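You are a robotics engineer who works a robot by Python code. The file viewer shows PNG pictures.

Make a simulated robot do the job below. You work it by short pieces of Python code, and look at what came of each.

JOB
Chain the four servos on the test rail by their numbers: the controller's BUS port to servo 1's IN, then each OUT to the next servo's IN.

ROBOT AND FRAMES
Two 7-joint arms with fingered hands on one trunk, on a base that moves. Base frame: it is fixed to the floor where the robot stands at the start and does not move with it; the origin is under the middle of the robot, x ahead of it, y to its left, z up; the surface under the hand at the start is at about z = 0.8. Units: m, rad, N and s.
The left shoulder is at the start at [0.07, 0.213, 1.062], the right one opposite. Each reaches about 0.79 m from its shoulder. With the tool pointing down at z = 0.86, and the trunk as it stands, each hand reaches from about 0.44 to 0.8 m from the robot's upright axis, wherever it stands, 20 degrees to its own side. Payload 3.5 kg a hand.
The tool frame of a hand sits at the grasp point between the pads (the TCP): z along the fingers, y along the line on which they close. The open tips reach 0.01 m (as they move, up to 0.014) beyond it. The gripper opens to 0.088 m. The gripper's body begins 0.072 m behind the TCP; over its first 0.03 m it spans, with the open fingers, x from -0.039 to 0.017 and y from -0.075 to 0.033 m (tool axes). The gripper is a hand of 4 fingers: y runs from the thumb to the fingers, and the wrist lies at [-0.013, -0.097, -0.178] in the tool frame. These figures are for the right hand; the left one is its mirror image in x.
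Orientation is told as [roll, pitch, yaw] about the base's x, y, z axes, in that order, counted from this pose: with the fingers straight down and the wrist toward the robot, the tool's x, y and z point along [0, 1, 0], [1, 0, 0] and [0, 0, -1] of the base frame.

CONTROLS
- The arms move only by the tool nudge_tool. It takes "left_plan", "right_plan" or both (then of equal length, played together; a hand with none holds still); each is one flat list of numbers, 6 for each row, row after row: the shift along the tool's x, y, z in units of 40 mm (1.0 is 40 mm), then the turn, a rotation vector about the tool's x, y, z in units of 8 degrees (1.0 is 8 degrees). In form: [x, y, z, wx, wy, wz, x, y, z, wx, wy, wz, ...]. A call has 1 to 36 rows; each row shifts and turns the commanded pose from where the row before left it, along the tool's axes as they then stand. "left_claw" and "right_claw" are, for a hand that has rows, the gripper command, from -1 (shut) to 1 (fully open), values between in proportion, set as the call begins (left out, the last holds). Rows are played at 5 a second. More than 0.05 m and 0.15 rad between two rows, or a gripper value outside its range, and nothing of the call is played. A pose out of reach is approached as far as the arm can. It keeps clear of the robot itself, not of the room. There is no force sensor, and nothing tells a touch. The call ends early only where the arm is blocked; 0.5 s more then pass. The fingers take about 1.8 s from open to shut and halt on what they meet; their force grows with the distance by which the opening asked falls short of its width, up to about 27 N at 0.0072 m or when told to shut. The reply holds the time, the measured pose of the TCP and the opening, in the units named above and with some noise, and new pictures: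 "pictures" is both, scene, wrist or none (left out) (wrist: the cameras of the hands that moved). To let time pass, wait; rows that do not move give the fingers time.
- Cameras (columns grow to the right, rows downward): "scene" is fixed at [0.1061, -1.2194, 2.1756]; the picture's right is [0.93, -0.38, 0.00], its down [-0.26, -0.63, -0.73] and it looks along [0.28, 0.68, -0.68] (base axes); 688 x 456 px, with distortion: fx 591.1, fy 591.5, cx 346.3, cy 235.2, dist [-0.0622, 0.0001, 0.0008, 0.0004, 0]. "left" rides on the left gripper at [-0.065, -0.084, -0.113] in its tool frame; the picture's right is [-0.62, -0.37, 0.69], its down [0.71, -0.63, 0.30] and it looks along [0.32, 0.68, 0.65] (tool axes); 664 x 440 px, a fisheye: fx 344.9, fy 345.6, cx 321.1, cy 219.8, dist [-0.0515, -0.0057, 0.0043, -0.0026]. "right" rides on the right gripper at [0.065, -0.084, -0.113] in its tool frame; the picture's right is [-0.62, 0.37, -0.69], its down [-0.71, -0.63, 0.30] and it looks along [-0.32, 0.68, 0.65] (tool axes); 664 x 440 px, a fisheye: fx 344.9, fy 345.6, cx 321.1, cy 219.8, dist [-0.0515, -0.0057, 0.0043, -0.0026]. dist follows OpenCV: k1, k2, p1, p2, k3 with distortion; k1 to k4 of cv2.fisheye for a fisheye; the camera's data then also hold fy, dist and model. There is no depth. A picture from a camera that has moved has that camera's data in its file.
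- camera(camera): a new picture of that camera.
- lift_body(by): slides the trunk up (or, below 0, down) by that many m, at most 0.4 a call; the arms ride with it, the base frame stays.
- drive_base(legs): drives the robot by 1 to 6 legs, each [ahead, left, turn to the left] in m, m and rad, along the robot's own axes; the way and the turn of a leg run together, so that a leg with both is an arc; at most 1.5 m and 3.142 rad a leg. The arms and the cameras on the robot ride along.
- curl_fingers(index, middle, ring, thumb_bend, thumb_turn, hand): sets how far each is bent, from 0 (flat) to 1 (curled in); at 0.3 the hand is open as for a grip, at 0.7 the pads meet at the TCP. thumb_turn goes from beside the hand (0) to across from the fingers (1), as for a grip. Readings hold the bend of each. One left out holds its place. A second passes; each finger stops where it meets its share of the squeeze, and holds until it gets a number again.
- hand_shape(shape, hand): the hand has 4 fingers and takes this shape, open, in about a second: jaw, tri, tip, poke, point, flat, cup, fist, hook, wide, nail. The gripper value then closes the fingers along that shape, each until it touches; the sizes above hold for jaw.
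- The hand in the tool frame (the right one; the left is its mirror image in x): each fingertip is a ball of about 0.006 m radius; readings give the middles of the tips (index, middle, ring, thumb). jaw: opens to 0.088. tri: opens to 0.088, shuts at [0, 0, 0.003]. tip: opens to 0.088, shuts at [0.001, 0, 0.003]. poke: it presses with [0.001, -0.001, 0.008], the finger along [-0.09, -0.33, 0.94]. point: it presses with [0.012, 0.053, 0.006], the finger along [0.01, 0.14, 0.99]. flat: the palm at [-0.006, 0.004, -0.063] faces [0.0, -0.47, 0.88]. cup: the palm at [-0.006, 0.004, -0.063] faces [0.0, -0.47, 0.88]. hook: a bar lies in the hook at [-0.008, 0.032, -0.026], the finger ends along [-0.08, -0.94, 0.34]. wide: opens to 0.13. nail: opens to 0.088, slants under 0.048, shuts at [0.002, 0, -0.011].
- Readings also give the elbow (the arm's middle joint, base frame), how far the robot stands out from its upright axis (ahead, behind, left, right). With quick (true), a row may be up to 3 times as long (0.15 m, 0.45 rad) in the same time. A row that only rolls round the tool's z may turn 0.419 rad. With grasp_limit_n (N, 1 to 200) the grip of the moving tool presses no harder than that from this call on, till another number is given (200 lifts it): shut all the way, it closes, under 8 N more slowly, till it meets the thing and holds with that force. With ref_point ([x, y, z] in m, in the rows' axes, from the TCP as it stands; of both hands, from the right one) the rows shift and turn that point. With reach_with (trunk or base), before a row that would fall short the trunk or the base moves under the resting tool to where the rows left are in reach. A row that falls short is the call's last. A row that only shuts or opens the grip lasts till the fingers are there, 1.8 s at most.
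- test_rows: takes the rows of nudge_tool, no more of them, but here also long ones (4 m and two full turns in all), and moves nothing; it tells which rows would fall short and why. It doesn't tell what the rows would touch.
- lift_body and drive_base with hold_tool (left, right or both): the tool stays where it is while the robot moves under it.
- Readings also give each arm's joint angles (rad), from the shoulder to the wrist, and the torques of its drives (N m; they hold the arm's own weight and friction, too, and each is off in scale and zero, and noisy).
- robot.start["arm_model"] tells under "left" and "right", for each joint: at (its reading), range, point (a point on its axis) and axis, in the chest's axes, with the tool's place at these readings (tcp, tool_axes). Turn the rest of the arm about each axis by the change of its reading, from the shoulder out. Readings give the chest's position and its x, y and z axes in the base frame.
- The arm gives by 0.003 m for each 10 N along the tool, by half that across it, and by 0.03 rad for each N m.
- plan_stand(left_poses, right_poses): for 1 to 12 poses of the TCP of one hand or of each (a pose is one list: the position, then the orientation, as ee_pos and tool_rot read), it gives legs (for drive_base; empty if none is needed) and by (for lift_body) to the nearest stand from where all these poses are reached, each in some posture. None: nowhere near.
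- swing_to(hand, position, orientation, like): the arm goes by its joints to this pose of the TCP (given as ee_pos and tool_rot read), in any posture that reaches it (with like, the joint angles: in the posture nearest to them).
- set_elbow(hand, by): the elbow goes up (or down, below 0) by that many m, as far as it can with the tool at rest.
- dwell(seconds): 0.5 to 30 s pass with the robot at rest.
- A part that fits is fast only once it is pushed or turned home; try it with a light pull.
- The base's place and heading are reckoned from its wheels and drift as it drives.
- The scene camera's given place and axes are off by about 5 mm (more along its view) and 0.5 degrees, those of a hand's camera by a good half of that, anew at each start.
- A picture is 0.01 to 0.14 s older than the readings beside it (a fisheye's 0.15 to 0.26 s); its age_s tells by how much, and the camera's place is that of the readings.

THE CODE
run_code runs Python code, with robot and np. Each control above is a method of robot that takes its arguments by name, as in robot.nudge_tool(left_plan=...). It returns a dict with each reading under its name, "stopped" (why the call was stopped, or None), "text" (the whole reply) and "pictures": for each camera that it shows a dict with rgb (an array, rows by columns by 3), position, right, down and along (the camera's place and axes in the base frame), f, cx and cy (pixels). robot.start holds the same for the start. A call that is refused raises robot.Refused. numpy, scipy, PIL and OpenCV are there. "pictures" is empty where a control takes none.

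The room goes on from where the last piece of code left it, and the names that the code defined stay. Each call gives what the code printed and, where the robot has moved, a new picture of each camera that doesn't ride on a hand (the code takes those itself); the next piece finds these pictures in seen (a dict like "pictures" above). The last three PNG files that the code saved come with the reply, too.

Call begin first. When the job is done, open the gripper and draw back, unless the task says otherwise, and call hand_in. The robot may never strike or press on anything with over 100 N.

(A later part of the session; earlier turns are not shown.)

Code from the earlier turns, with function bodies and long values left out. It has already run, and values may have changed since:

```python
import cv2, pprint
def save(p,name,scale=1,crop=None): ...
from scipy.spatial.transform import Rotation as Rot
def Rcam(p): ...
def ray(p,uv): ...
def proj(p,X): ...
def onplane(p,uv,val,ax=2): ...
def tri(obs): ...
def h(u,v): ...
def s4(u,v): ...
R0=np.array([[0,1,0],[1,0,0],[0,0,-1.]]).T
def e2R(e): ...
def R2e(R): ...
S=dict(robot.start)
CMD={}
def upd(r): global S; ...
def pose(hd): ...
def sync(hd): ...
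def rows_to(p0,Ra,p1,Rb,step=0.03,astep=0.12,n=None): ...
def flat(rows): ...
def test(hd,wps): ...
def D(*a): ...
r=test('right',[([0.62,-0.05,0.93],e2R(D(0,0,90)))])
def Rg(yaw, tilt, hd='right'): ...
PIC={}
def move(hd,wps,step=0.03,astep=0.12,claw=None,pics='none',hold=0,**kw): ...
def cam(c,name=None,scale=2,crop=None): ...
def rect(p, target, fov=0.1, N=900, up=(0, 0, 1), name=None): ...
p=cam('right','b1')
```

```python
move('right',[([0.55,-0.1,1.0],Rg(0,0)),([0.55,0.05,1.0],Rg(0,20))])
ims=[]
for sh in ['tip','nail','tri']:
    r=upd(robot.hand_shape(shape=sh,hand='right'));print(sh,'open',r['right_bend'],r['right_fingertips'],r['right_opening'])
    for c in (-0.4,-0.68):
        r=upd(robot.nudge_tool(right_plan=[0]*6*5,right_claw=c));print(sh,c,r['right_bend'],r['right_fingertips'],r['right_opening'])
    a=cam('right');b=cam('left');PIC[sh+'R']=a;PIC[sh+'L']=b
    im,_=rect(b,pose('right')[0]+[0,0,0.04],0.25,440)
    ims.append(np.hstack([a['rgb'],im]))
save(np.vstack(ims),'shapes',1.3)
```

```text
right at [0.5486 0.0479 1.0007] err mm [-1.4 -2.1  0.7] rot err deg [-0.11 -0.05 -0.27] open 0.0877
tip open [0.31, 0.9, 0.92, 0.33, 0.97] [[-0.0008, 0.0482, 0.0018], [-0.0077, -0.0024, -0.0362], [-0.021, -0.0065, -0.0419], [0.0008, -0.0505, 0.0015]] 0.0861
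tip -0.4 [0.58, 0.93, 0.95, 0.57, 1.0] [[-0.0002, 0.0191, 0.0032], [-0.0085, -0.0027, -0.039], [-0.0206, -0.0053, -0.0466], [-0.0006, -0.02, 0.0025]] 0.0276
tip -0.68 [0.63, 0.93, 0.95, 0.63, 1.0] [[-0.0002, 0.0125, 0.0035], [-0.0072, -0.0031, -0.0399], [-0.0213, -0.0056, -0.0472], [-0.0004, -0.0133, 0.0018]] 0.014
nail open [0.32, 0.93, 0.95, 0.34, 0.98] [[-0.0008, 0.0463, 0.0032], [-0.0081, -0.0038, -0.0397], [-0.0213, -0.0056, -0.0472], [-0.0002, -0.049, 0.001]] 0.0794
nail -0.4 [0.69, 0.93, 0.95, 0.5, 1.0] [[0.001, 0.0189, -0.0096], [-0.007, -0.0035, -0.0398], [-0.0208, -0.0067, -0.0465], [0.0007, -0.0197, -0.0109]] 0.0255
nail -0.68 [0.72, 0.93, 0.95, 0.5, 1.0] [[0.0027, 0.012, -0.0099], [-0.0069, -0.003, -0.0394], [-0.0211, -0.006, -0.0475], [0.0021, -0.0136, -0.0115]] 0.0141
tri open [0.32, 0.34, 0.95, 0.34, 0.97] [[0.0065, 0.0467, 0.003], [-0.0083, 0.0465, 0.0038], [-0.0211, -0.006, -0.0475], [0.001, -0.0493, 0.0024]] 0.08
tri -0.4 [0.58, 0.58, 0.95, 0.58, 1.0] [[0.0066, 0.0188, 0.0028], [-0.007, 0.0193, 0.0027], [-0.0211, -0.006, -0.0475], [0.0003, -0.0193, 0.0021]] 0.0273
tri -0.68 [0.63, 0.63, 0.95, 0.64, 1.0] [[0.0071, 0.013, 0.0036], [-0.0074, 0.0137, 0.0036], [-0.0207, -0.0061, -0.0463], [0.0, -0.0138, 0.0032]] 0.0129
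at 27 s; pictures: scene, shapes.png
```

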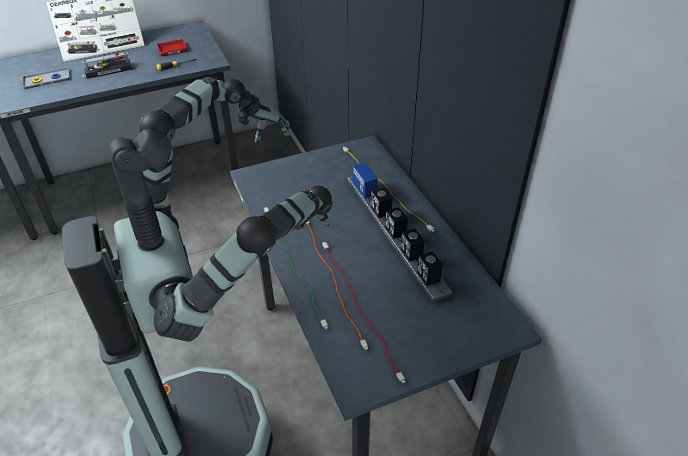

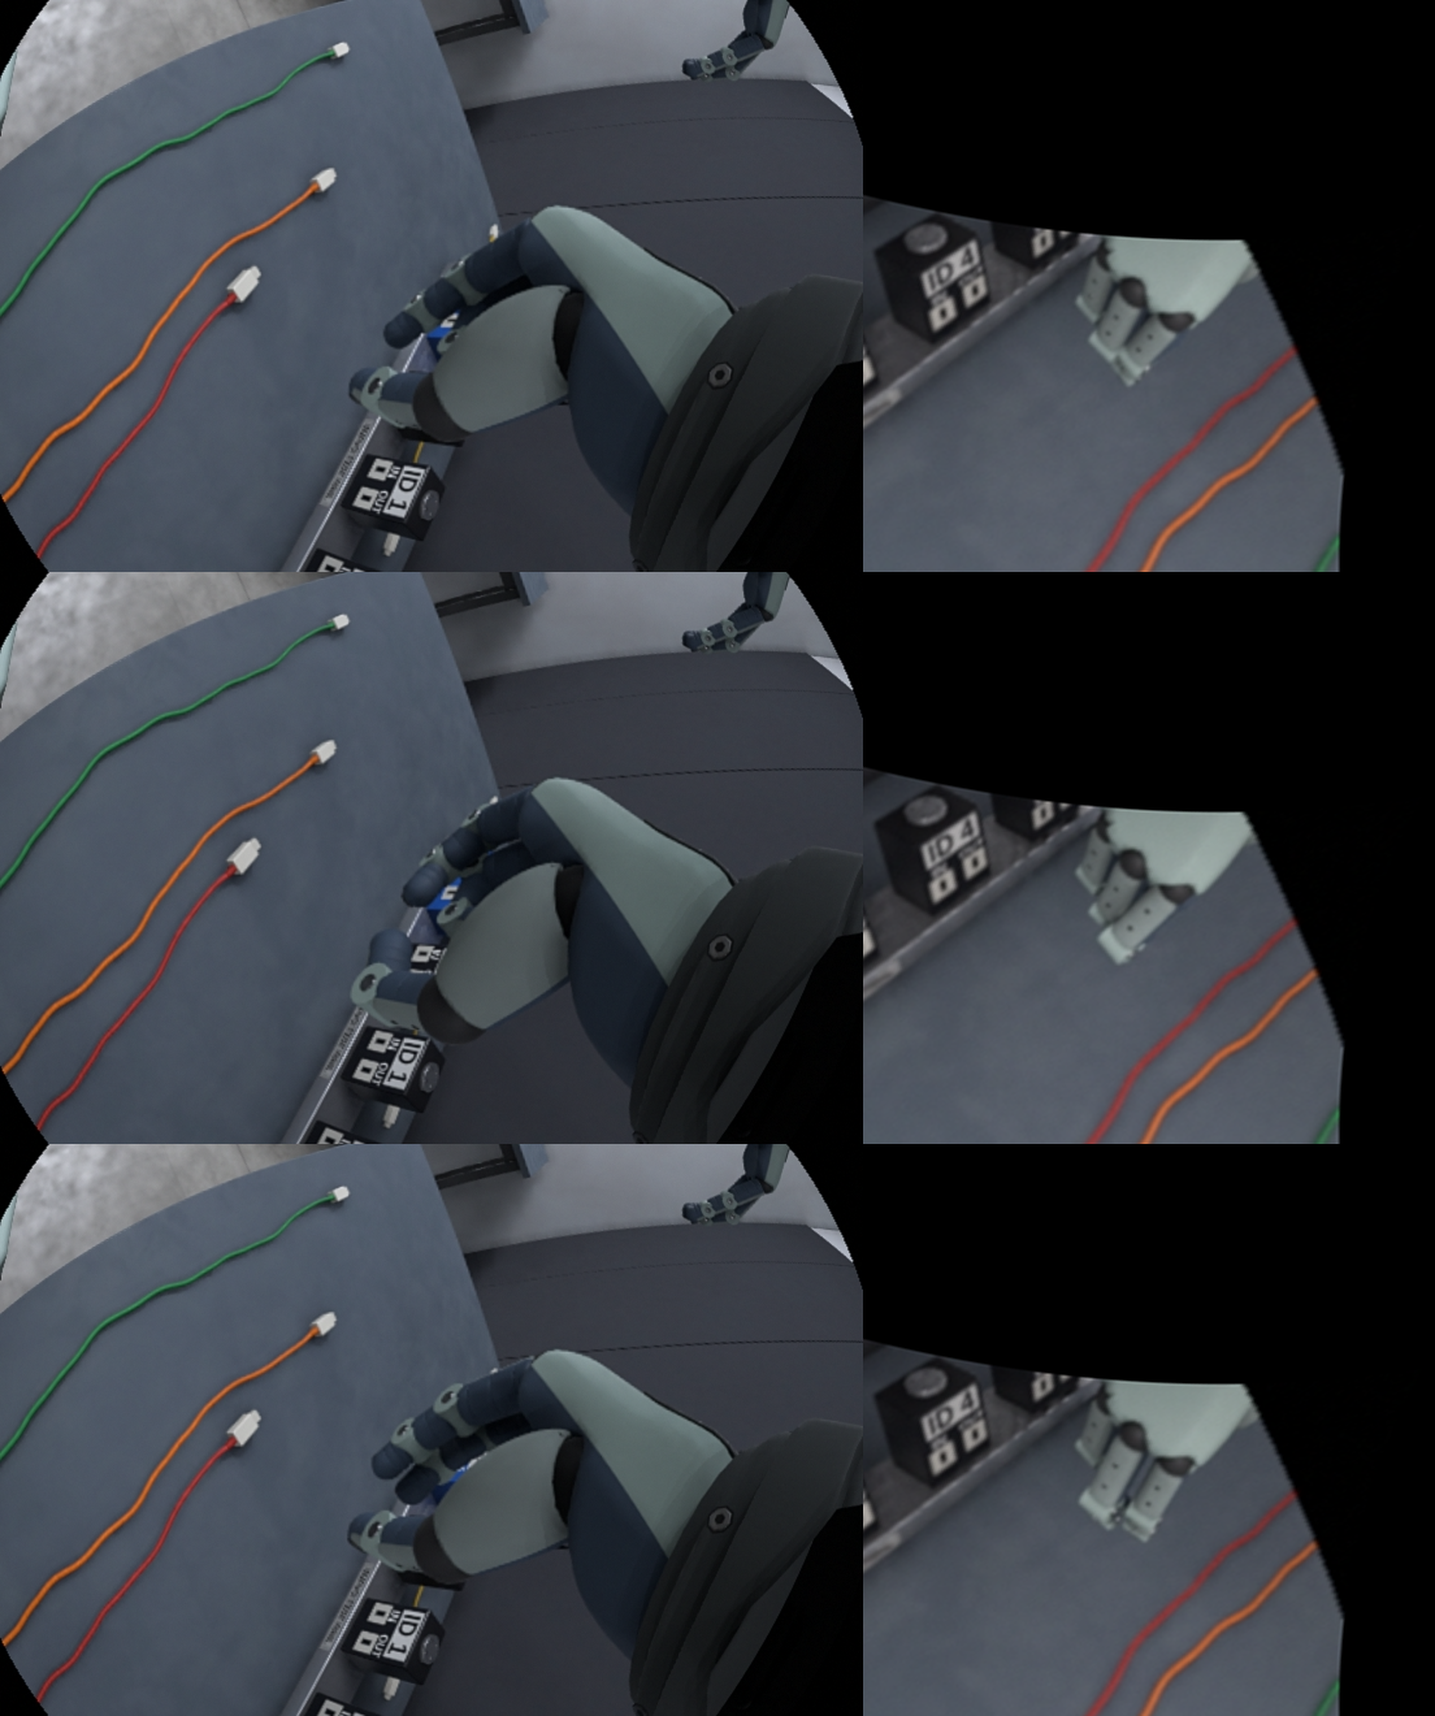

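```python
from scipy.optimize import least_squares
AM=robot.start['arm_model']
def rotm(a,t):
    K=np.array([[0,-a[2],a[1]],[a[2],0,-a[0]],[-a[1],a[0],0]])
    return np.eye(3)+np.sin(t)*K+(1-np.cos(t))*K@K
AMn={h_:dict(at=np.array(AM[h_]['at']),pt=np.array(AM[h_]['point']),ax=np.array(AM[h_]['axis'])/np.linalg.norm(AM[h_]['axis'],axis=1,keepdims=True),tcp=np.array(AM[h_]['tcp']),T=np.array(AM[h_]['tool_axes']).T,rg=np.array(AM[h_]['range'])) for h_ in AM}
def fk(hd,q,chest=None,Rc=None,full=False):
    m=AMn[hd]
    R=np.eye(3) if Rc is None else Rc.copy();t=np.array(S['chest position']) if chest is None else np.array(chest,float)
    pts=[];axs=[]
    for i in range(7):
        pts.append(R@m['pt'][i]+t);axs.append(R@m['ax'][i])
        Ri=rotm(m['ax'][i],q[i]-m['at'][i]);t=t+R@(m['pt'][i]-Ri@m['pt'][i]);R=R@Ri
    if full: return R@m['tcp']+t,R@m['T'],np.array(pts),np.array(axs)
    return R@m['tcp']+t,R@m['T']
print(fk('right',S['right_joint angles'],Rc=np.array(S['chest axes']).T),pose('right'))
def ik(hd,p,R,q0,chest=None,Rc=None,it=60,center=True):
    m=AMn[hd];lo,hi=m['rg'].T;q=np.clip(np.array(q0,float),lo+.01,hi-.01)
    for k in range(it):
        a,A,pts,axs=fk(hd,q,chest,Rc,True)
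        e=np.r_[p-a,0.2*Rot.from_matrix(R@A.T).as_rotvec()]
        J=np.vstack([np.cross(axs,a-pts).T,0.2*axs.T])
        Ji=J.T@np.linalg.inv(J@J.T+1e-4*np.eye(6))
        dq=Ji@e
        if center and k<it-8:
            g=np.exp(-(q-lo)/0.25)-np.exp(-(hi-q)/0.25)
            dq+=(np.eye(7)-Ji@J)@g*0.4
        n=np.abs(dq).max()
        if n>0.4: dq*=0.4/n
        q=np.clip(q+dq,lo,hi)
    a,A,pts,axs=fk(hd,q,chest,Rc,True)
    err=np.linalg.norm(np.r_[p-a,0.2*Rot.from_matrix(R@A.T).as_rotvec()])
    return q,err,min((q-lo).min(),(hi-q).min()),pts
def Rins(t,hd='right',grip='B'):
    # thumb up; plug along +x
    t=np.radians(t);s=(1 if hd=='right' else -1)*(1 if grip=='B' else -1)
    z=np.array([np.sin(t),s*np.cos(t),0]);y=np.array([0,0,-1.]);return np.stack([np.cross(y,z),y,z],1)
print(Rins(35))
rng=np.random.default_rng(0)
def sols(hd,p,R,chest=None,Rc=None,n=12):
    lo,hi=AMn[hd]['rg'].T;out=[]
    for k in range(n):
        q,e,m,pts=ik(hd,np.array(p,float),R,rng.uniform(lo,hi),chest,Rc)
        if e<1e-3 and not any(np.abs(q-o[0]).max()<0.5 for o in out): out.append((q,m,pts))
    return sorted(out,key=lambda o:-o[1])
for grip,t in (('B',35),('A',45)):
  for ch in (1.06,1.2):
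    for rel in ((0.78,0.1),(0.68,0.1),(0.78,-0.2),(0.68,-0.2),(0.6,-0.45)):
        print(grip,ch,rel)
        for q,m,pts in sols('right',[rel[0],rel[1],0.847],Rins(t,'right',grip),[0,0,ch],n=8)[:2]: print('    ',np.round(q,2),round(m,2),'elbow',np.round(pts[3],2),'wr',np.round(pts[4],2))
```

```text
(array([0.5456, 0.0466, 1.0025]), array([[-0.9387,  0.0028,  0.3447],
       [ 0.0016,  1.    , -0.0038],
       [-0.3447, -0.003 , -0.9387]])) (array([0.5486, 0.048 , 1.0006]), array([[-0.9394,  0.0048,  0.3429],
       [ 0.0031,  1.    , -0.0054],
       [-0.3429, -0.004 , -0.9394]]))
[[ 0.8192  0.      0.5736]
 [-0.5736  0.      0.8192]
 [ 0.     -1.      0.    ]]
B 1.06 (0.78, 0.1)
B 1.06 (0.68, 0.1)
     [ 1.44  0.13  1.5   0.96  0.51 -0.08  1.45] 0.54 elbow [ 0.36 -0.22  1.02] wr [ 0.53 -0.08  0.99]
B 1.06 (0.78, -0.2)
B 1.06 (0.68, -0.2)
     [ 1.58  0.75  1.21  1.11  0.34 -0.56  1.34] 1.07 elbow [ 0.3  -0.39  1.05] wr [ 0.51 -0.35  0.99]
     [ 1.79  0.62  0.57  1.11 -0.28 -0.56  1.83] 1.02 elbow [ 0.32 -0.37  1.09] wr [ 0.51 -0.36  0.97]
B 1.06 (0.6, -0.45)
     [ 1.58  0.99  0.87  0.67 -0.04 -1.21  1.37] 0.64 elbow [ 0.25 -0.45  1.04] wr [ 0.43 -0.56  0.97]
     [ 1.14  0.51 -1.8   0.46  0.61  1.81 -1.28] 0.2 elbow [ 0.29 -0.38  0.96] wr [ 0.43 -0.55  0.92]
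B 1.2 (0.78, 0.1)
B 1.2 (0.68, 0.1)
     [ 1.22 -0.14  0.97  0.4   0.02 -0.36  1.71] 0.26 elbow [ 0.33 -0.15  1.09] wr [ 0.51 -0.07  0.98]
B 1.2 (0.78, -0.2)
B 1.2 (0.68, -0.2)
     [ 1.2   0.52  1.31  0.64  0.21 -0.68  1.18] 0.61 elbow [ 0.32 -0.34  1.1 ] wr [ 0.51 -0.34  0.99]
B 1.2 (0.6, -0.45)
A 1.06 (0.78, 0.1)
A 1.06 (0.68, 0.1)
A 1.06 (0.78, -0.2)
A 1.06 (0.68, -0.2)
     [1.11 0.18 2.18 1.04 0.61 1.58 1.97] 0.38 elbow [ 0.34 -0.24  0.95] wr [ 0.53 -0.12  0.97]
     [ 1.79 -0.32  0.27  0.89  1.   -0.15 -2.6 ] 0.09 elbow [ 0.34 -0.11  1.09] wr [ 0.52 -0.02  0.98]
A 1.06 (0.6, -0.45)
     [ 2.09  0.08 -0.15  1.62  0.46  0.28 -2.51] 0.48 elbow [ 0.34 -0.24  1.18] wr [ 0.46 -0.27  1.  ]
     [1.18 0.91 2.   1.49 1.21 1.11 2.58] 0.26 elbow [ 0.26 -0.43  0.99] wr [ 0.46 -0.35  1.01]
A 1.2 (0.78, 0.1)
A 1.2 (0.68, 0.1)
A 1.2 (0.78, -0.2)
A 1.2 (0.68, -0.2)
     [ 0.98  0.04  1.91  0.64 -0.01  1.24  1.68] 0.44 elbow [ 0.32 -0.2   1.04] wr [ 0.51 -0.1   0.96]
A 1.2 (0.6, -0.45)
     [0.94 0.85 1.79 1.3  0.43 1.06 2.17] 0.77 elbow [ 0.25 -0.42  1.08] wr [ 0.44 -0.35  0.99]
     [ 1.65  0.1  -0.09  1.29  0.5   0.36 -2.43] 0.5 elbow [ 0.36 -0.25  1.2 ] wr [ 0.47 -0.27  1.  ]
at 27 s; pictures: none, as the robot has not moved
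```

```python
upd(robot.hand_shape(shape='tip',hand='right'));upd(robot.hand_shape(shape='tip',hand='left'))
move('right',[([0.5,-0.12,1.08],e2R(D(0,0,0)))])
r=upd(robot.drive_base(legs=[[0.14,0.10,0]]));sync('left');sync('right')
print(r['text'])
```

```text
right at [ 0.4982 -0.1213  1.0808] err mm [-1.8 -1.3  0.8] rot err deg [-0.11 -0.06 -0.06] open 0.0831
clock: 34.8
left_ee_pos: [0.6208, 0.4145, 1.148]
left_tool_rot: [-0.001, 0.004, 0.002]
left_opening: 0.0863
left_shape: tip
left_bend: [0.31, 0.93, 0.95, 0.3, 0.97]
left_fingertips: [[-0.0008, 0.0478, 0.0019], [0.0061, -0.0032, -0.0392], [0.0212, -0.006, -0.0464], [-0.0003, -0.0494, 0.0012]]
left_joint angles: [2.964, -0.166, -0.744, 1.679, -0.826, -0.663, 0.117]
left_joint torques: [8.62, -2.47, -2.19, -4.78, 0.0, 0.42, 0.02]
left_elbow: [0.2811, 0.2827, 1.3475]
right_ee_pos: [0.6395, -0.0222, 1.0795]
right_tool_rot: [-0.001, 0.001, 0.001]
right_opening: 0.0831
right_shape: tip
right_bend: [0.3, 0.93, 0.95, 0.34, 0.97]
right_fingertips: [[0.0002, 0.0488, 0.002], [-0.0077, -0.0028, -0.0386], [-0.0207, -0.0061, -0.0463], [-0.0001, -0.05, 0.0006]]
right_joint angles: [2.855, 0.286, 0.714, 1.848, 0.801, -0.424, -0.112]
right_joint torques: [10.81, 1.2, 3.52, -3.94, -0.14, 0.25, -0.01]
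right_elbow: [0.3121, -0.181, 1.3309]
trunk travel left (down, up): [-0.625, 0.215]
robot x, y, heading: [0.1401, 0.0957, 0.001]
stands out: [0.557, 0.265, 0.378, 0.345]
chest position: [0.1429, 0.0982, 1.0622]
chest axes: [[1.0, 0.0018, -0.0037], [-0.0018, 1.0, -0.001], [0.0037, 0.001, 1.0]]
at 35 s; pictures: scene
```

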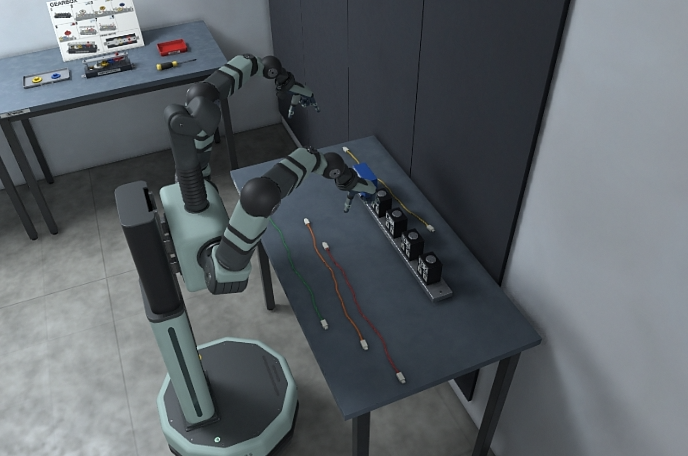

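```python
def Rtool(a,n,t,hd):
    a=np.array(a,float);n=np.array(n,float);t=np.radians(t);s=1 if hd=='right' else -1
    z=np.sin(t)*a-np.cos(t)*n;x=s*(np.cos(t)*a+np.sin(t)*n);return np.stack([x,np.cross(z,x),z],1)
def Rpick(yaw,t,hd): return Rtool([np.cos(np.radians(yaw)),np.sin(np.radians(yaw)),0],[0,0,1],t,hd)
print(Rtool([1,0,0],[0,-1,0],35,'right')-Rins(35))
print(Rtool([1,0,0],[0,1,0],35,'left')-Rins(35,'left'))
test('right',[([0.58,0.125,0.9],Rpick(90,35,'right')),([0.58,0.125,0.8],Rpick(90,35,'right')),([0.6,0.1,0.92],Rpick(90,35,'right')),([0.7,0.1,0.9],Rins(35)),([0.775,0.078,0.847],Rins(35)),([0.775,0.326,0.847],Rins(35))]);
test('right',[([0.7,0.0,0.9],Rins(35)),([0.775,-0.15,0.847],Rins(35))]);
test('left',[([0.7,0.4,0.9],Rins(35,'left')),([0.775,0.3,0.847],Rins(35,'left'))]);
ch=np.array(S['chest position'])
for hd,ys in (('right',(0.326,0.2,0.078,-0.15)),('left',(0.112,0,-0.116))):
  for y in ys:
    print(hd,y)
    for q,m,pts in sols(hd,[0.775,y,0.847],Rins(35,hd),ch,n=8)[:1]: print('    ',np.round(q,2),round(m,2),'elbow',np.round(pts[3],2),'wr',np.round(pts[4],2))
```

```text
[[0. 0. 0.]
 [0. 0. 0.]
 [0. 0. 0.]]
[[0. 0. 0.]
 [0. 0. 0.]
 [0. 0. 0.]]
every row is in reach
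right fingertips at the last pose, as now bent (base frame): [[0.776, 0.327, 0.798], [0.746, 0.298, 0.85], [0.731, 0.299, 0.853], [0.776, 0.326, 0.897]]
every row is in reach
right fingertips at the last pose, as now bent (base frame): [[0.776, -0.149, 0.799], [0.746, -0.178, 0.851], [0.731, -0.176, 0.854], [0.775, -0.15, 0.898]]
every row is in reach
left fingertips at the last pose, as now bent (base frame): [[0.774, 0.297, 0.801], [0.745, 0.326, 0.852], [0.729, 0.324, 0.855], [0.773, 0.298, 0.899]]
right 0.326
     [ 1.54 -0.21  1.2   0.85  0.36 -0.03  1.82] 0.19 elbow [ 0.49 -0.03  1.04] wr [0.63 0.14 0.99]
right 0.2
     [1.71 0.17 0.97 1.32 0.15 0.01 1.92] 0.57 elbow [ 0.5  -0.14  1.09] wr [0.63 0.01 0.99]
right 0.078
     [ 1.41  0.6   1.54  1.47  0.52 -0.01  1.42] 0.95 elbow [ 0.47 -0.26  1.02] wr [ 0.63 -0.11  0.99]
right -0.15
     [ 1.87  0.84  0.59  1.33 -0.15 -0.56  1.62] 1.09 elbow [ 0.42 -0.32  1.1 ] wr [ 0.6  -0.31  0.98]
left 0.112
     [1.4  0.59 1.56 1.46 0.53 0.   1.41] 0.94 elbow [0.47 0.45 1.02] wr [0.63 0.3  0.99]
left 0
     [1.63 0.23 1.13 1.33 0.26 0.03 1.79] 0.63 elbow [0.5  0.35 1.07] wr [0.63 0.19 0.99]
left -0.116
     [ 1.32 -0.13  1.74  0.86  0.61  0.19  1.31] 0.27 elbow [0.49 0.25 1.  ] wr [0.64 0.08 0.98]
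at 35 s; pictures: scene
```

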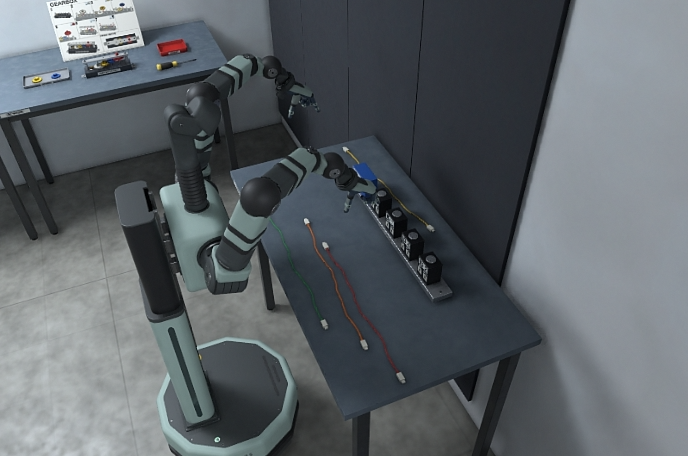

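```python
def claw_for(w): return w/0.044-1
move('right',[([0.62,0.0,1.0],Rpick(90,35,'right')),([0.68,0.03,0.92],Rins(35))],claw=claw_for(0.014))
move('right',[([0.73,0.05,0.875],Rins(35))])
upd(robot.dwell(seconds=0.5))
p=cam('right','c1');q=cam('left','c1L')
print(S['right_joint angles'],S['right_elbow'])
```

```text
right at [0.6803 0.0295 0.9216] err mm [ 0.3 -0.5  1.6] rot err deg [-0.16  0.23 -0.31] open 0.0126
right at [0.7312 0.0501 0.8751] err mm [1.2 0.1 0.1] rot err deg [-0.15  0.05 -0.19] open 0.0126
[1.902, 0.668, 0.867, 1.784, 0.126, -0.007, 1.756] [0.4464, -0.2809, 1.1251]
at 42 s; pictures: scene, c1.png, c1L.png
```

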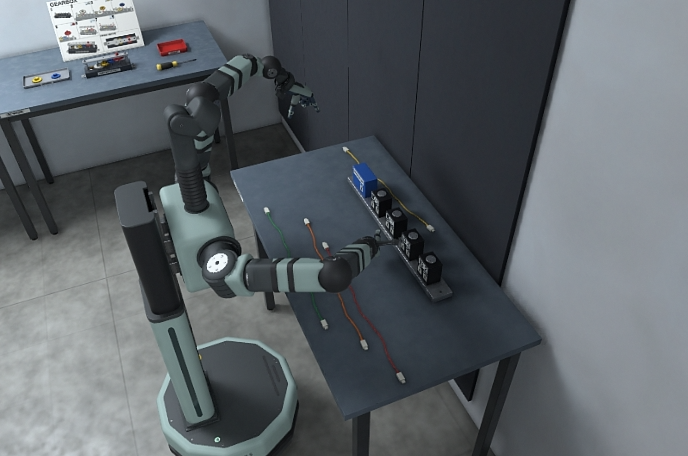

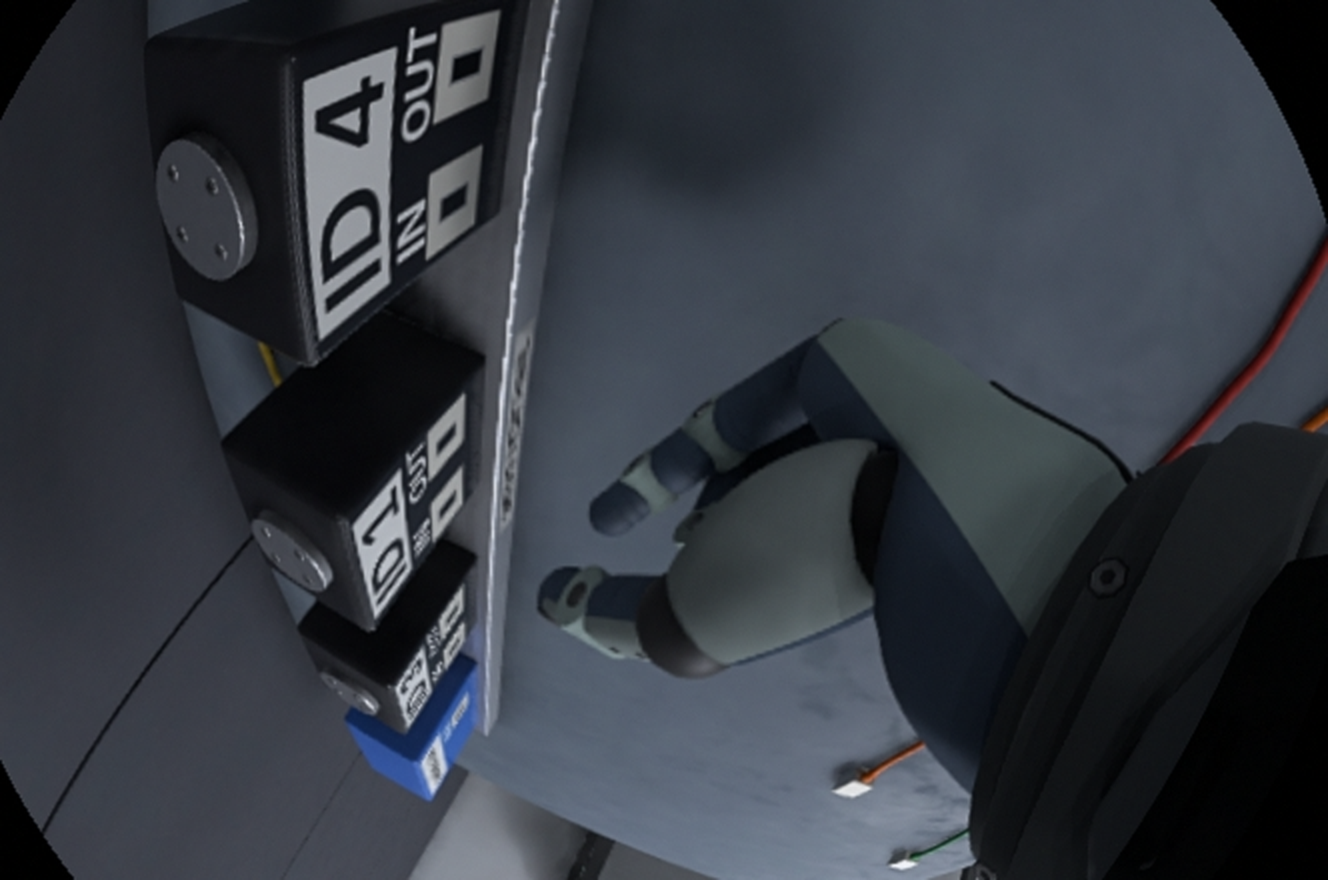

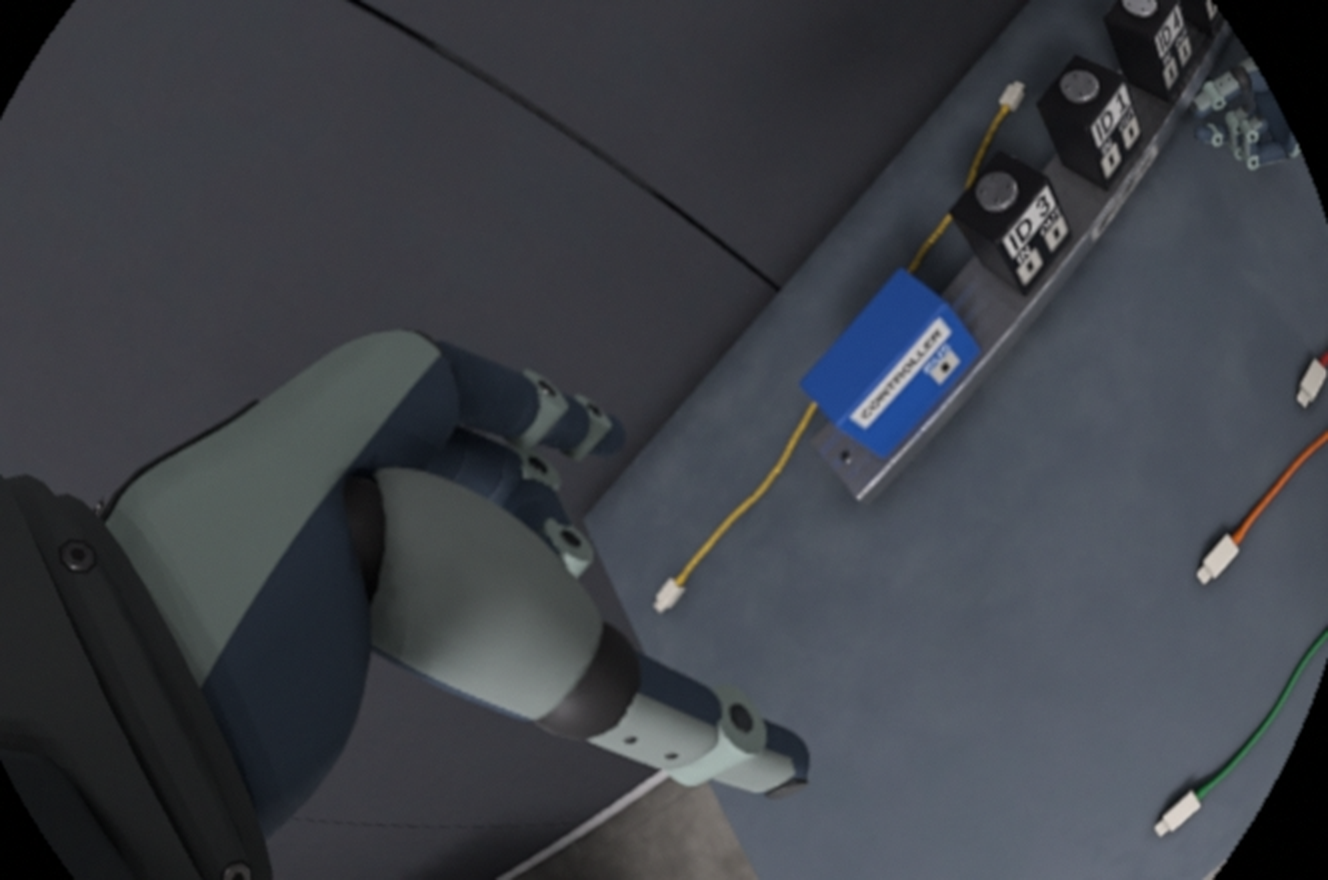

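```python
CAL=[]
def shot(hd):
    upd(robot.dwell(seconds=0.6));p=cam(hd);p['hd']=hd;return p
def grid(ps,name,cols=3,scale=1):
    ims=[p['rgb'] if isinstance(p,dict) else p for p in ps]
    while len(ims)%cols: ims.append(np.zeros_like(ims[0]))
    save(np.vstack([np.hstack(ims[i:i+cols]) for i in range(0,len(ims),cols)]),name,scale)
CAL.append(shot('right'))
views=[([0.70,0.17,0.87],Rins(35)),([0.70,0.28,0.87],Rins(45)),([0.70,0.20,0.87],Rins(70)),([0.70,0.05,0.87],Rins(70)),([0.70,-0.1,0.87],Rins(70)),([0.71,-0.05,0.87],Rins(40)),
 ([0.70,-0.15,0.91],e2R(D(0,-20,0))),([0.70,-0.05,0.91],e2R(D(0,-30,0))),([0.70,0.1,0.91],e2R(D(0,-20,10))),([0.70,0.18,0.91],e2R(D(0,-20,10))),([0.70,0.05,0.92],Rg(-20,30))]
for v in views:
    r=move('right',[v])
    if r['stopped']: break
    CAL.append(shot('right'))
grid(CAL,'calR',3,0.85)
```

```text
right at [0.6996 0.1693 0.8699] err mm [-0.4 -0.7 -0.1] rot err deg [-0.21  0.05 -0.25] open 0.0126
right at [0.7004 0.2803 0.8694] err mm [ 0.4  0.3 -0.6] rot err deg [-0.07  0.14  0.3 ] open 0.0126
right at [0.6995 0.1999 0.8707] err mm [-0.5 -0.1  0.7] rot err deg [-0.3   0.14 -0.03] open 0.0126
right at [0.6995 0.0505 0.8703] err mm [-0.5  0.5  0.3] rot err deg [-0.32  0.1  -0.14] open 0.0126
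right at [ 0.6986 -0.1024  0.8712] err mm [-1.4 -2.4  1.2] rot err deg [-0.21  0.05 -0.2 ] open 0.0126
right at [ 0.7099 -0.0503  0.87  ] err mm [-0.1 -0.3  0. ] rot err deg [ 0.11 -0.31  0.05] open 0.0126
right at [ 0.7002 -0.1527  0.9096] err mm [ 0.2 -2.7 -0.4] rot err deg [-0.38  0.06 -0.02] open 0.0126
right at [ 0.6986 -0.0498  0.9116] err mm [-1.4  0.2  1.6] rot err deg [-0.05  0.15 -0.14] open 0.0126
right at [0.7002 0.1004 0.9106] err mm [0.2 0.4 0.6] rot err deg [ 0.02 -0.11  0.14] open 0.0126
right at [0.7002 0.18   0.9091] err mm [ 0.2  0.  -0.9] rot err deg [ 0.07 -0.1   0.16] open 0.0126
right at [0.6999 0.0499 0.9204] err mm [-0.1 -0.1  0.4] rot err deg [ 0.11 -0.37  0.13] open 0.0126
at 71 s; pictures: scene, calR.png
```

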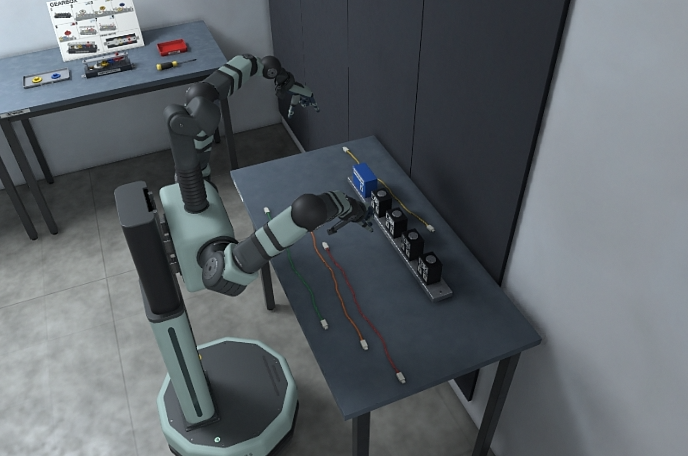

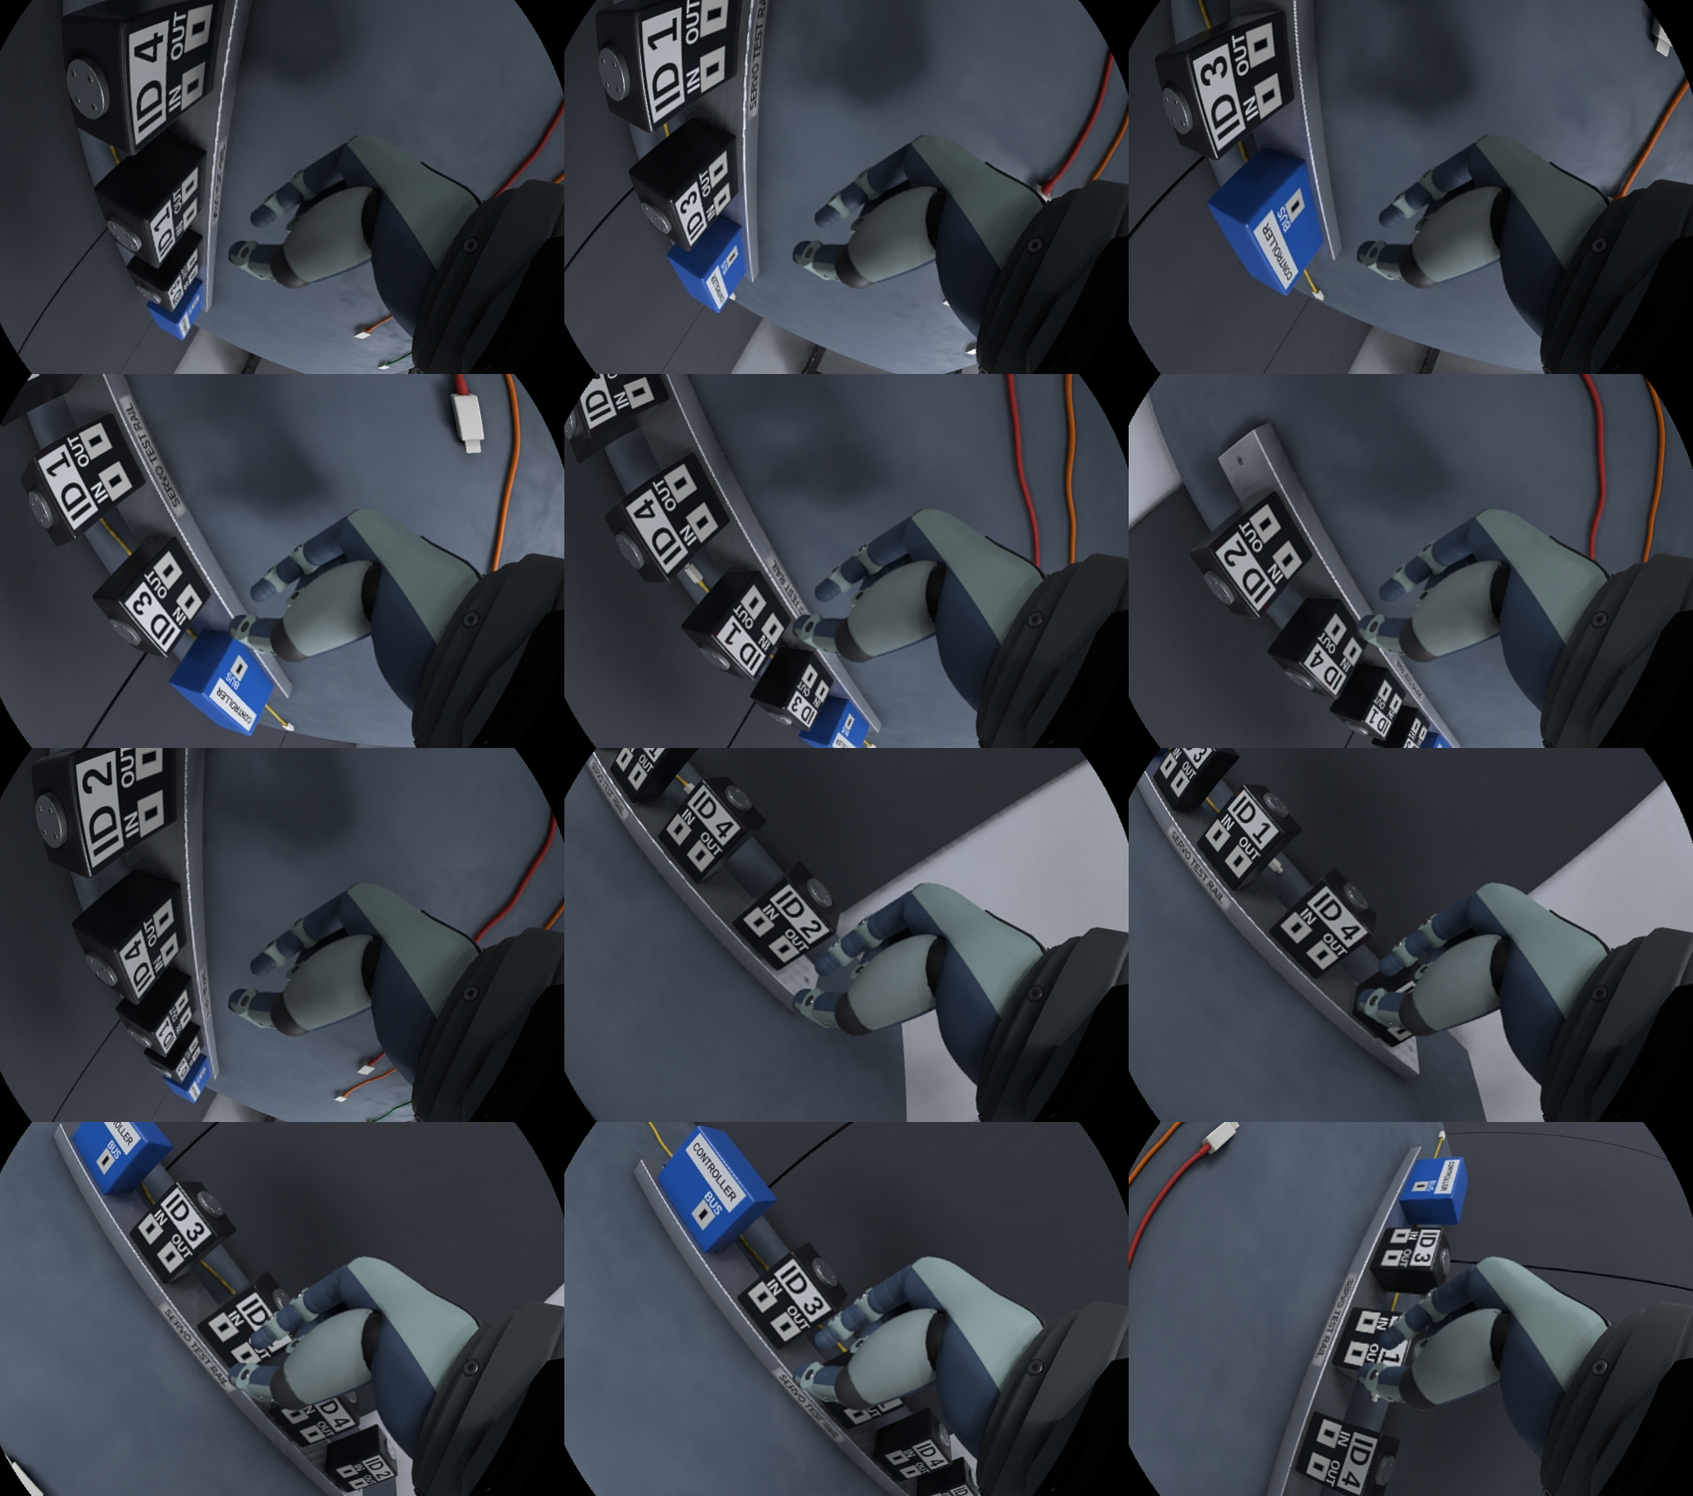

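```python
def mir(R): return np.diag([1,-1,1.])@R@np.diag([-1,1,1.])
move('right',[([0.62,-0.1,1.0],e2R(D(0,0,0))),([0.60,-0.22,1.05],e2R(D(0,0,0)))])
move('left',[([0.62,0.25,1.0],Rpick(-90,35,'left')),([0.68,0.17,0.92],Rins(35,'left'))],claw=claw_for(0.014))
n0=len(CAL)
for v in [([0.72,0.05,0.875],Rins(35))]+views:
    q=np.array(v[0]);q[1]=0.2-q[1]
    r=move('left',[(q,mir(v[1]))])
    if r['stopped']: break
    CAL.append(shot('left'))
grid(CAL[n0:],'calL',3,0.85)
```

```text
right at [ 0.6003 -0.2206  1.051 ] err mm [ 0.3 -0.6  1. ] rot err deg [ 0.   -0.17  0.11] open 0.0126
left at [0.6772 0.1678 0.922 ] err mm [-2.8 -2.2  2. ] rot err deg [-0.09 -0.32 -0.1 ] open 0.0157
left at [0.7186 0.1477 0.8776] err mm [-1.4 -2.3  2.6] rot err deg [-0.07 -0.2  -0.04] open 0.0157
left at [0.6973 0.0282 0.8712] err mm [-2.7 -1.8  1.2] rot err deg [-0.11 -0.19 -0.15] open 0.0157
left at [ 0.6955 -0.0811  0.8709] err mm [-4.5 -1.1  0.9] rot err deg [ 0.09 -0.05 -0.24] open 0.0157
left at [ 0.6982 -0.0021  0.8715] err mm [-1.8 -2.1  1.5] rot err deg [ 0.1   0.03 -0.2 ] open 0.0157
left at [0.6982 0.1477 0.8728] err mm [-1.8 -2.3  2.8] rot err deg [ 0.09  0.04 -0.14] open 0.0157
left at [0.698  0.2981 0.8706] err mm [-2.  -1.9  0.6] rot err deg [ 0.18  0.12 -0.03] open 0.0157
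left at [0.7081 0.248  0.8714] err mm [-1.9 -2.   1.4] rot err deg [-0.11  0.19 -0.21] open 0.0157
left at [0.6973 0.3499 0.9129] err mm [-2.7 -0.1  2.9] rot err deg [ 0.27 -0.45  0.04] open 0.0157
left at [0.6974 0.2479 0.9121] err mm [-2.6 -2.1  2.1] rot err deg [ 0.1  -0.14  0.11] open 0.0157
left at [0.6973 0.0978 0.9125] err mm [-2.7 -2.2  2.5] rot err deg [-0.09  0.14 -0.07] open 0.0157
left at [0.6977 0.0187 0.9109] err mm [-2.3 -1.3  0.9] rot err deg [-0.14  0.14 -0.14] open 0.0157
left at [0.6978 0.1491 0.9225] err mm [-2.2 -0.9  2.5] rot err deg [ 0.19 -0.02 -0.13] open 0.0157
at 110 s; pictures: scene, calL.png
```

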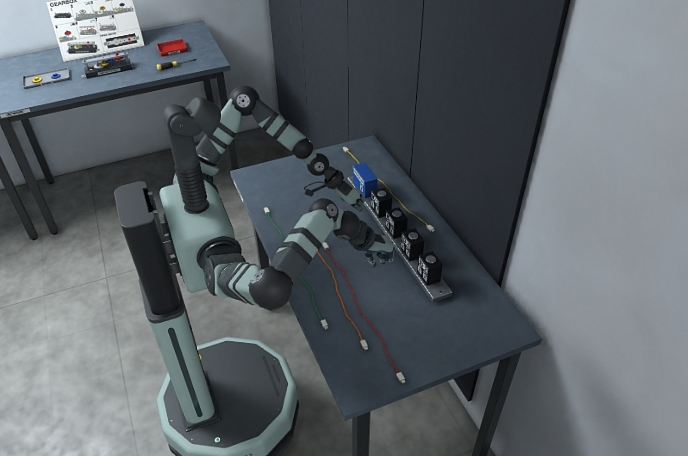

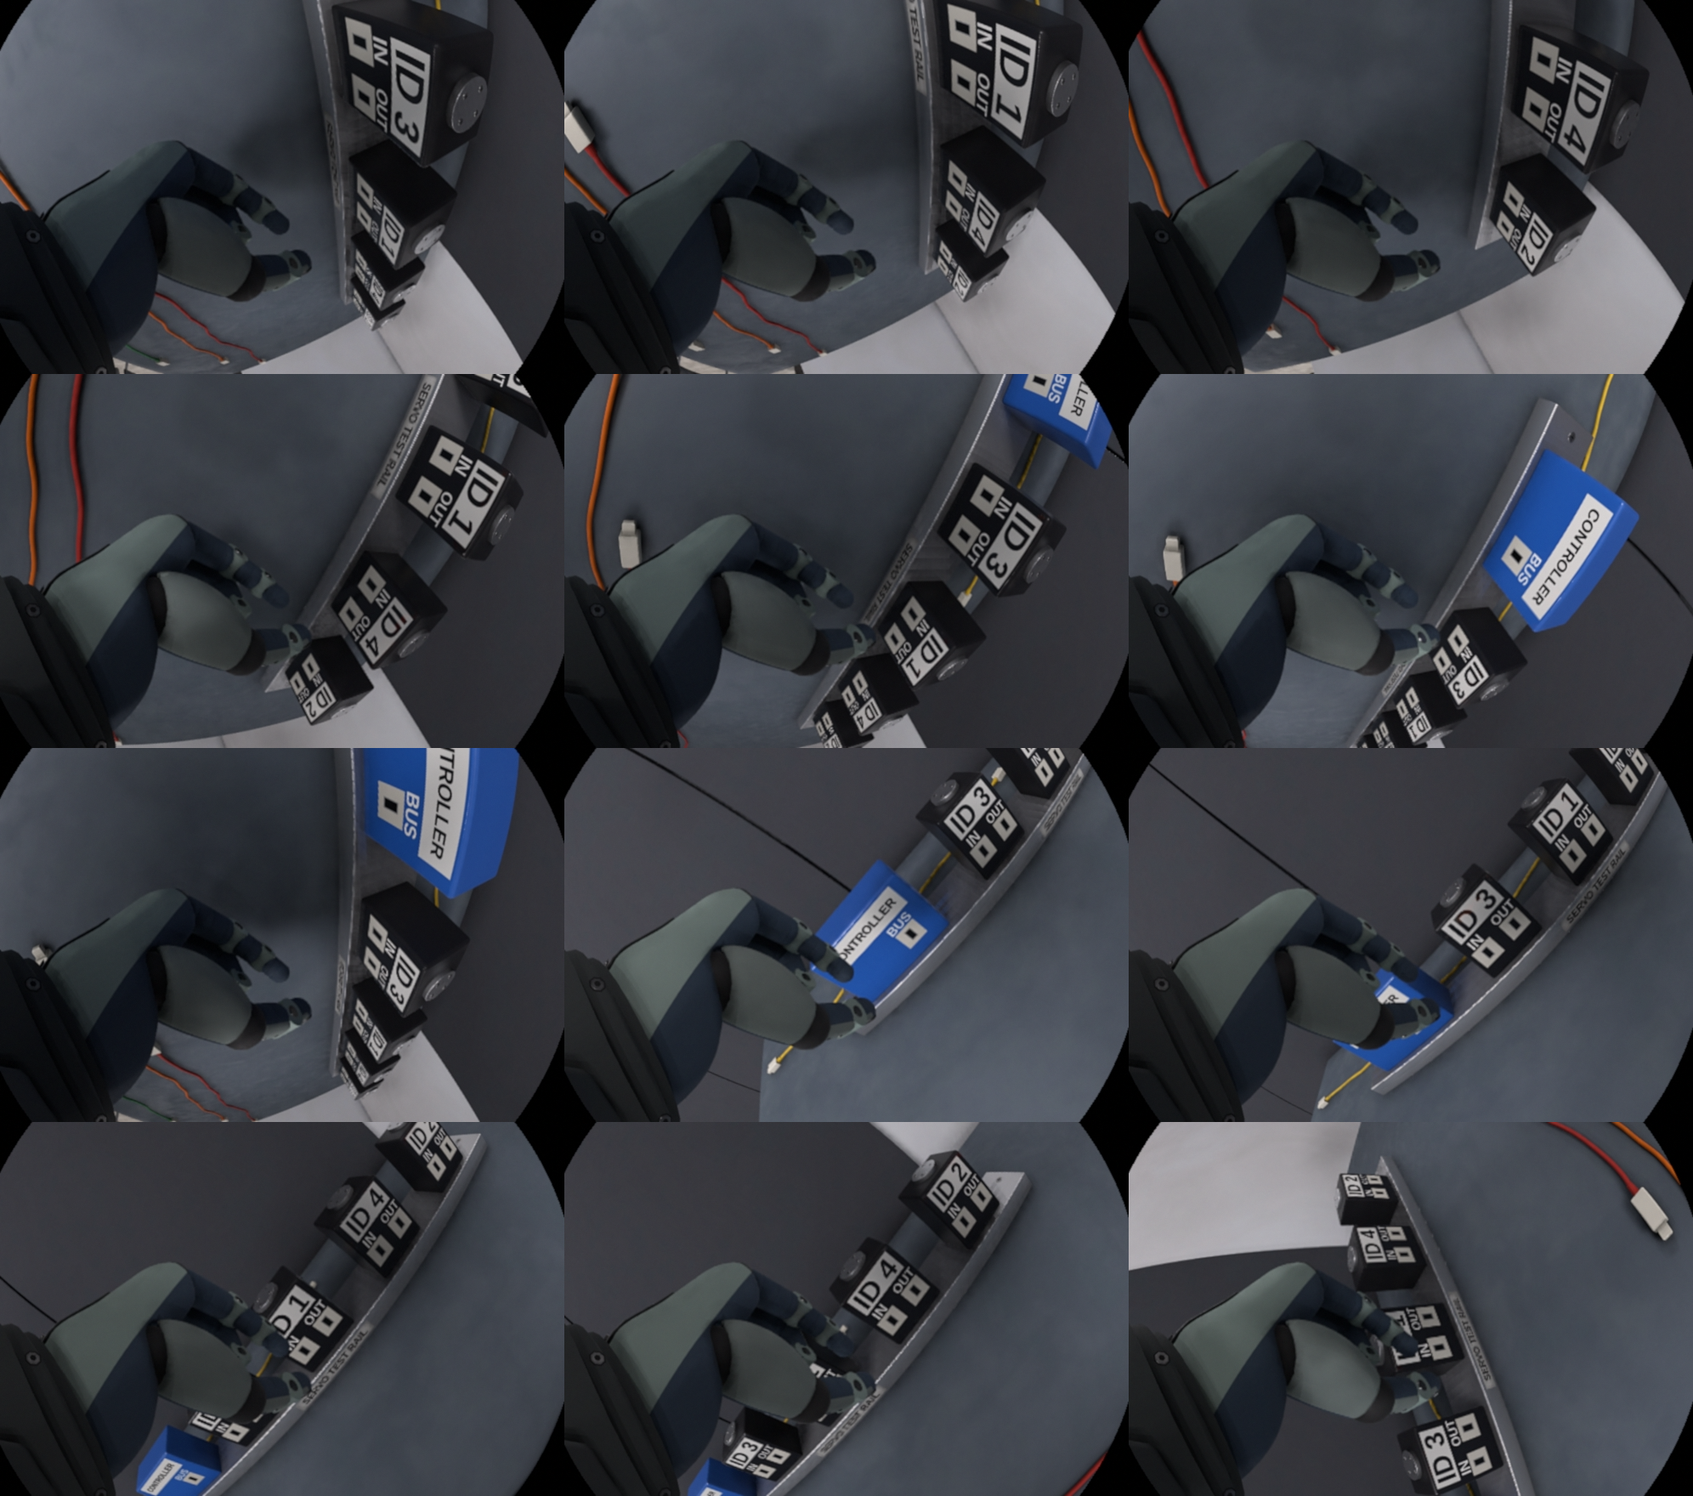

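```python
CMD['left']=(CMD['left'][0]+np.array([-0.0023,-0.0016,0.002]),CMD['left'][1])
PN=['BUS','3I','3O','1I','1O','4I','4O','2I','2O']
PY=np.array([0.326,0.227,0.193,0.112,0.078,-0.002,-0.036,-0.116,-0.150])
PORT={n:np.array([0.791,y,0.846]) for n,y in zip(PN,PY)}
from scipy.ndimage import map_coordinates,gaussian_filter
def gray(p):
    if 'g' not in p: p['g']=p['rgb'][...,:2].astype(np.float32).mean(2)
    return p['g']
def planeimg(p,c,u,v,half,res,color=False):
    n=int(round(half/res));g=np.arange(-n,n+1)*res
    X=c+g[None,:,None]*np.array(u)+g[:,None,None]*np.array(v)
    uv=proj(p,X.reshape(-1,3)).reshape(2*n+1,2*n+1,2).astype(np.float32)
    return cv2.remap(p['rgb'] if color else gray(p),uv[...,0],uv[...,1],cv2.INTER_CUBIC)
rows=[]
for k in [0,2,3,4,5,7,9,14,15,17,22]:
    rows.append(np.hstack([planeimg(CAL[k],PORT[n],[0,-1,0],[0,0,-1],0.022,0.0003,True) for n in PN]))
save(np.vstack(rows),'ports')
```

```text
at 110 s; pictures: ports.png
```

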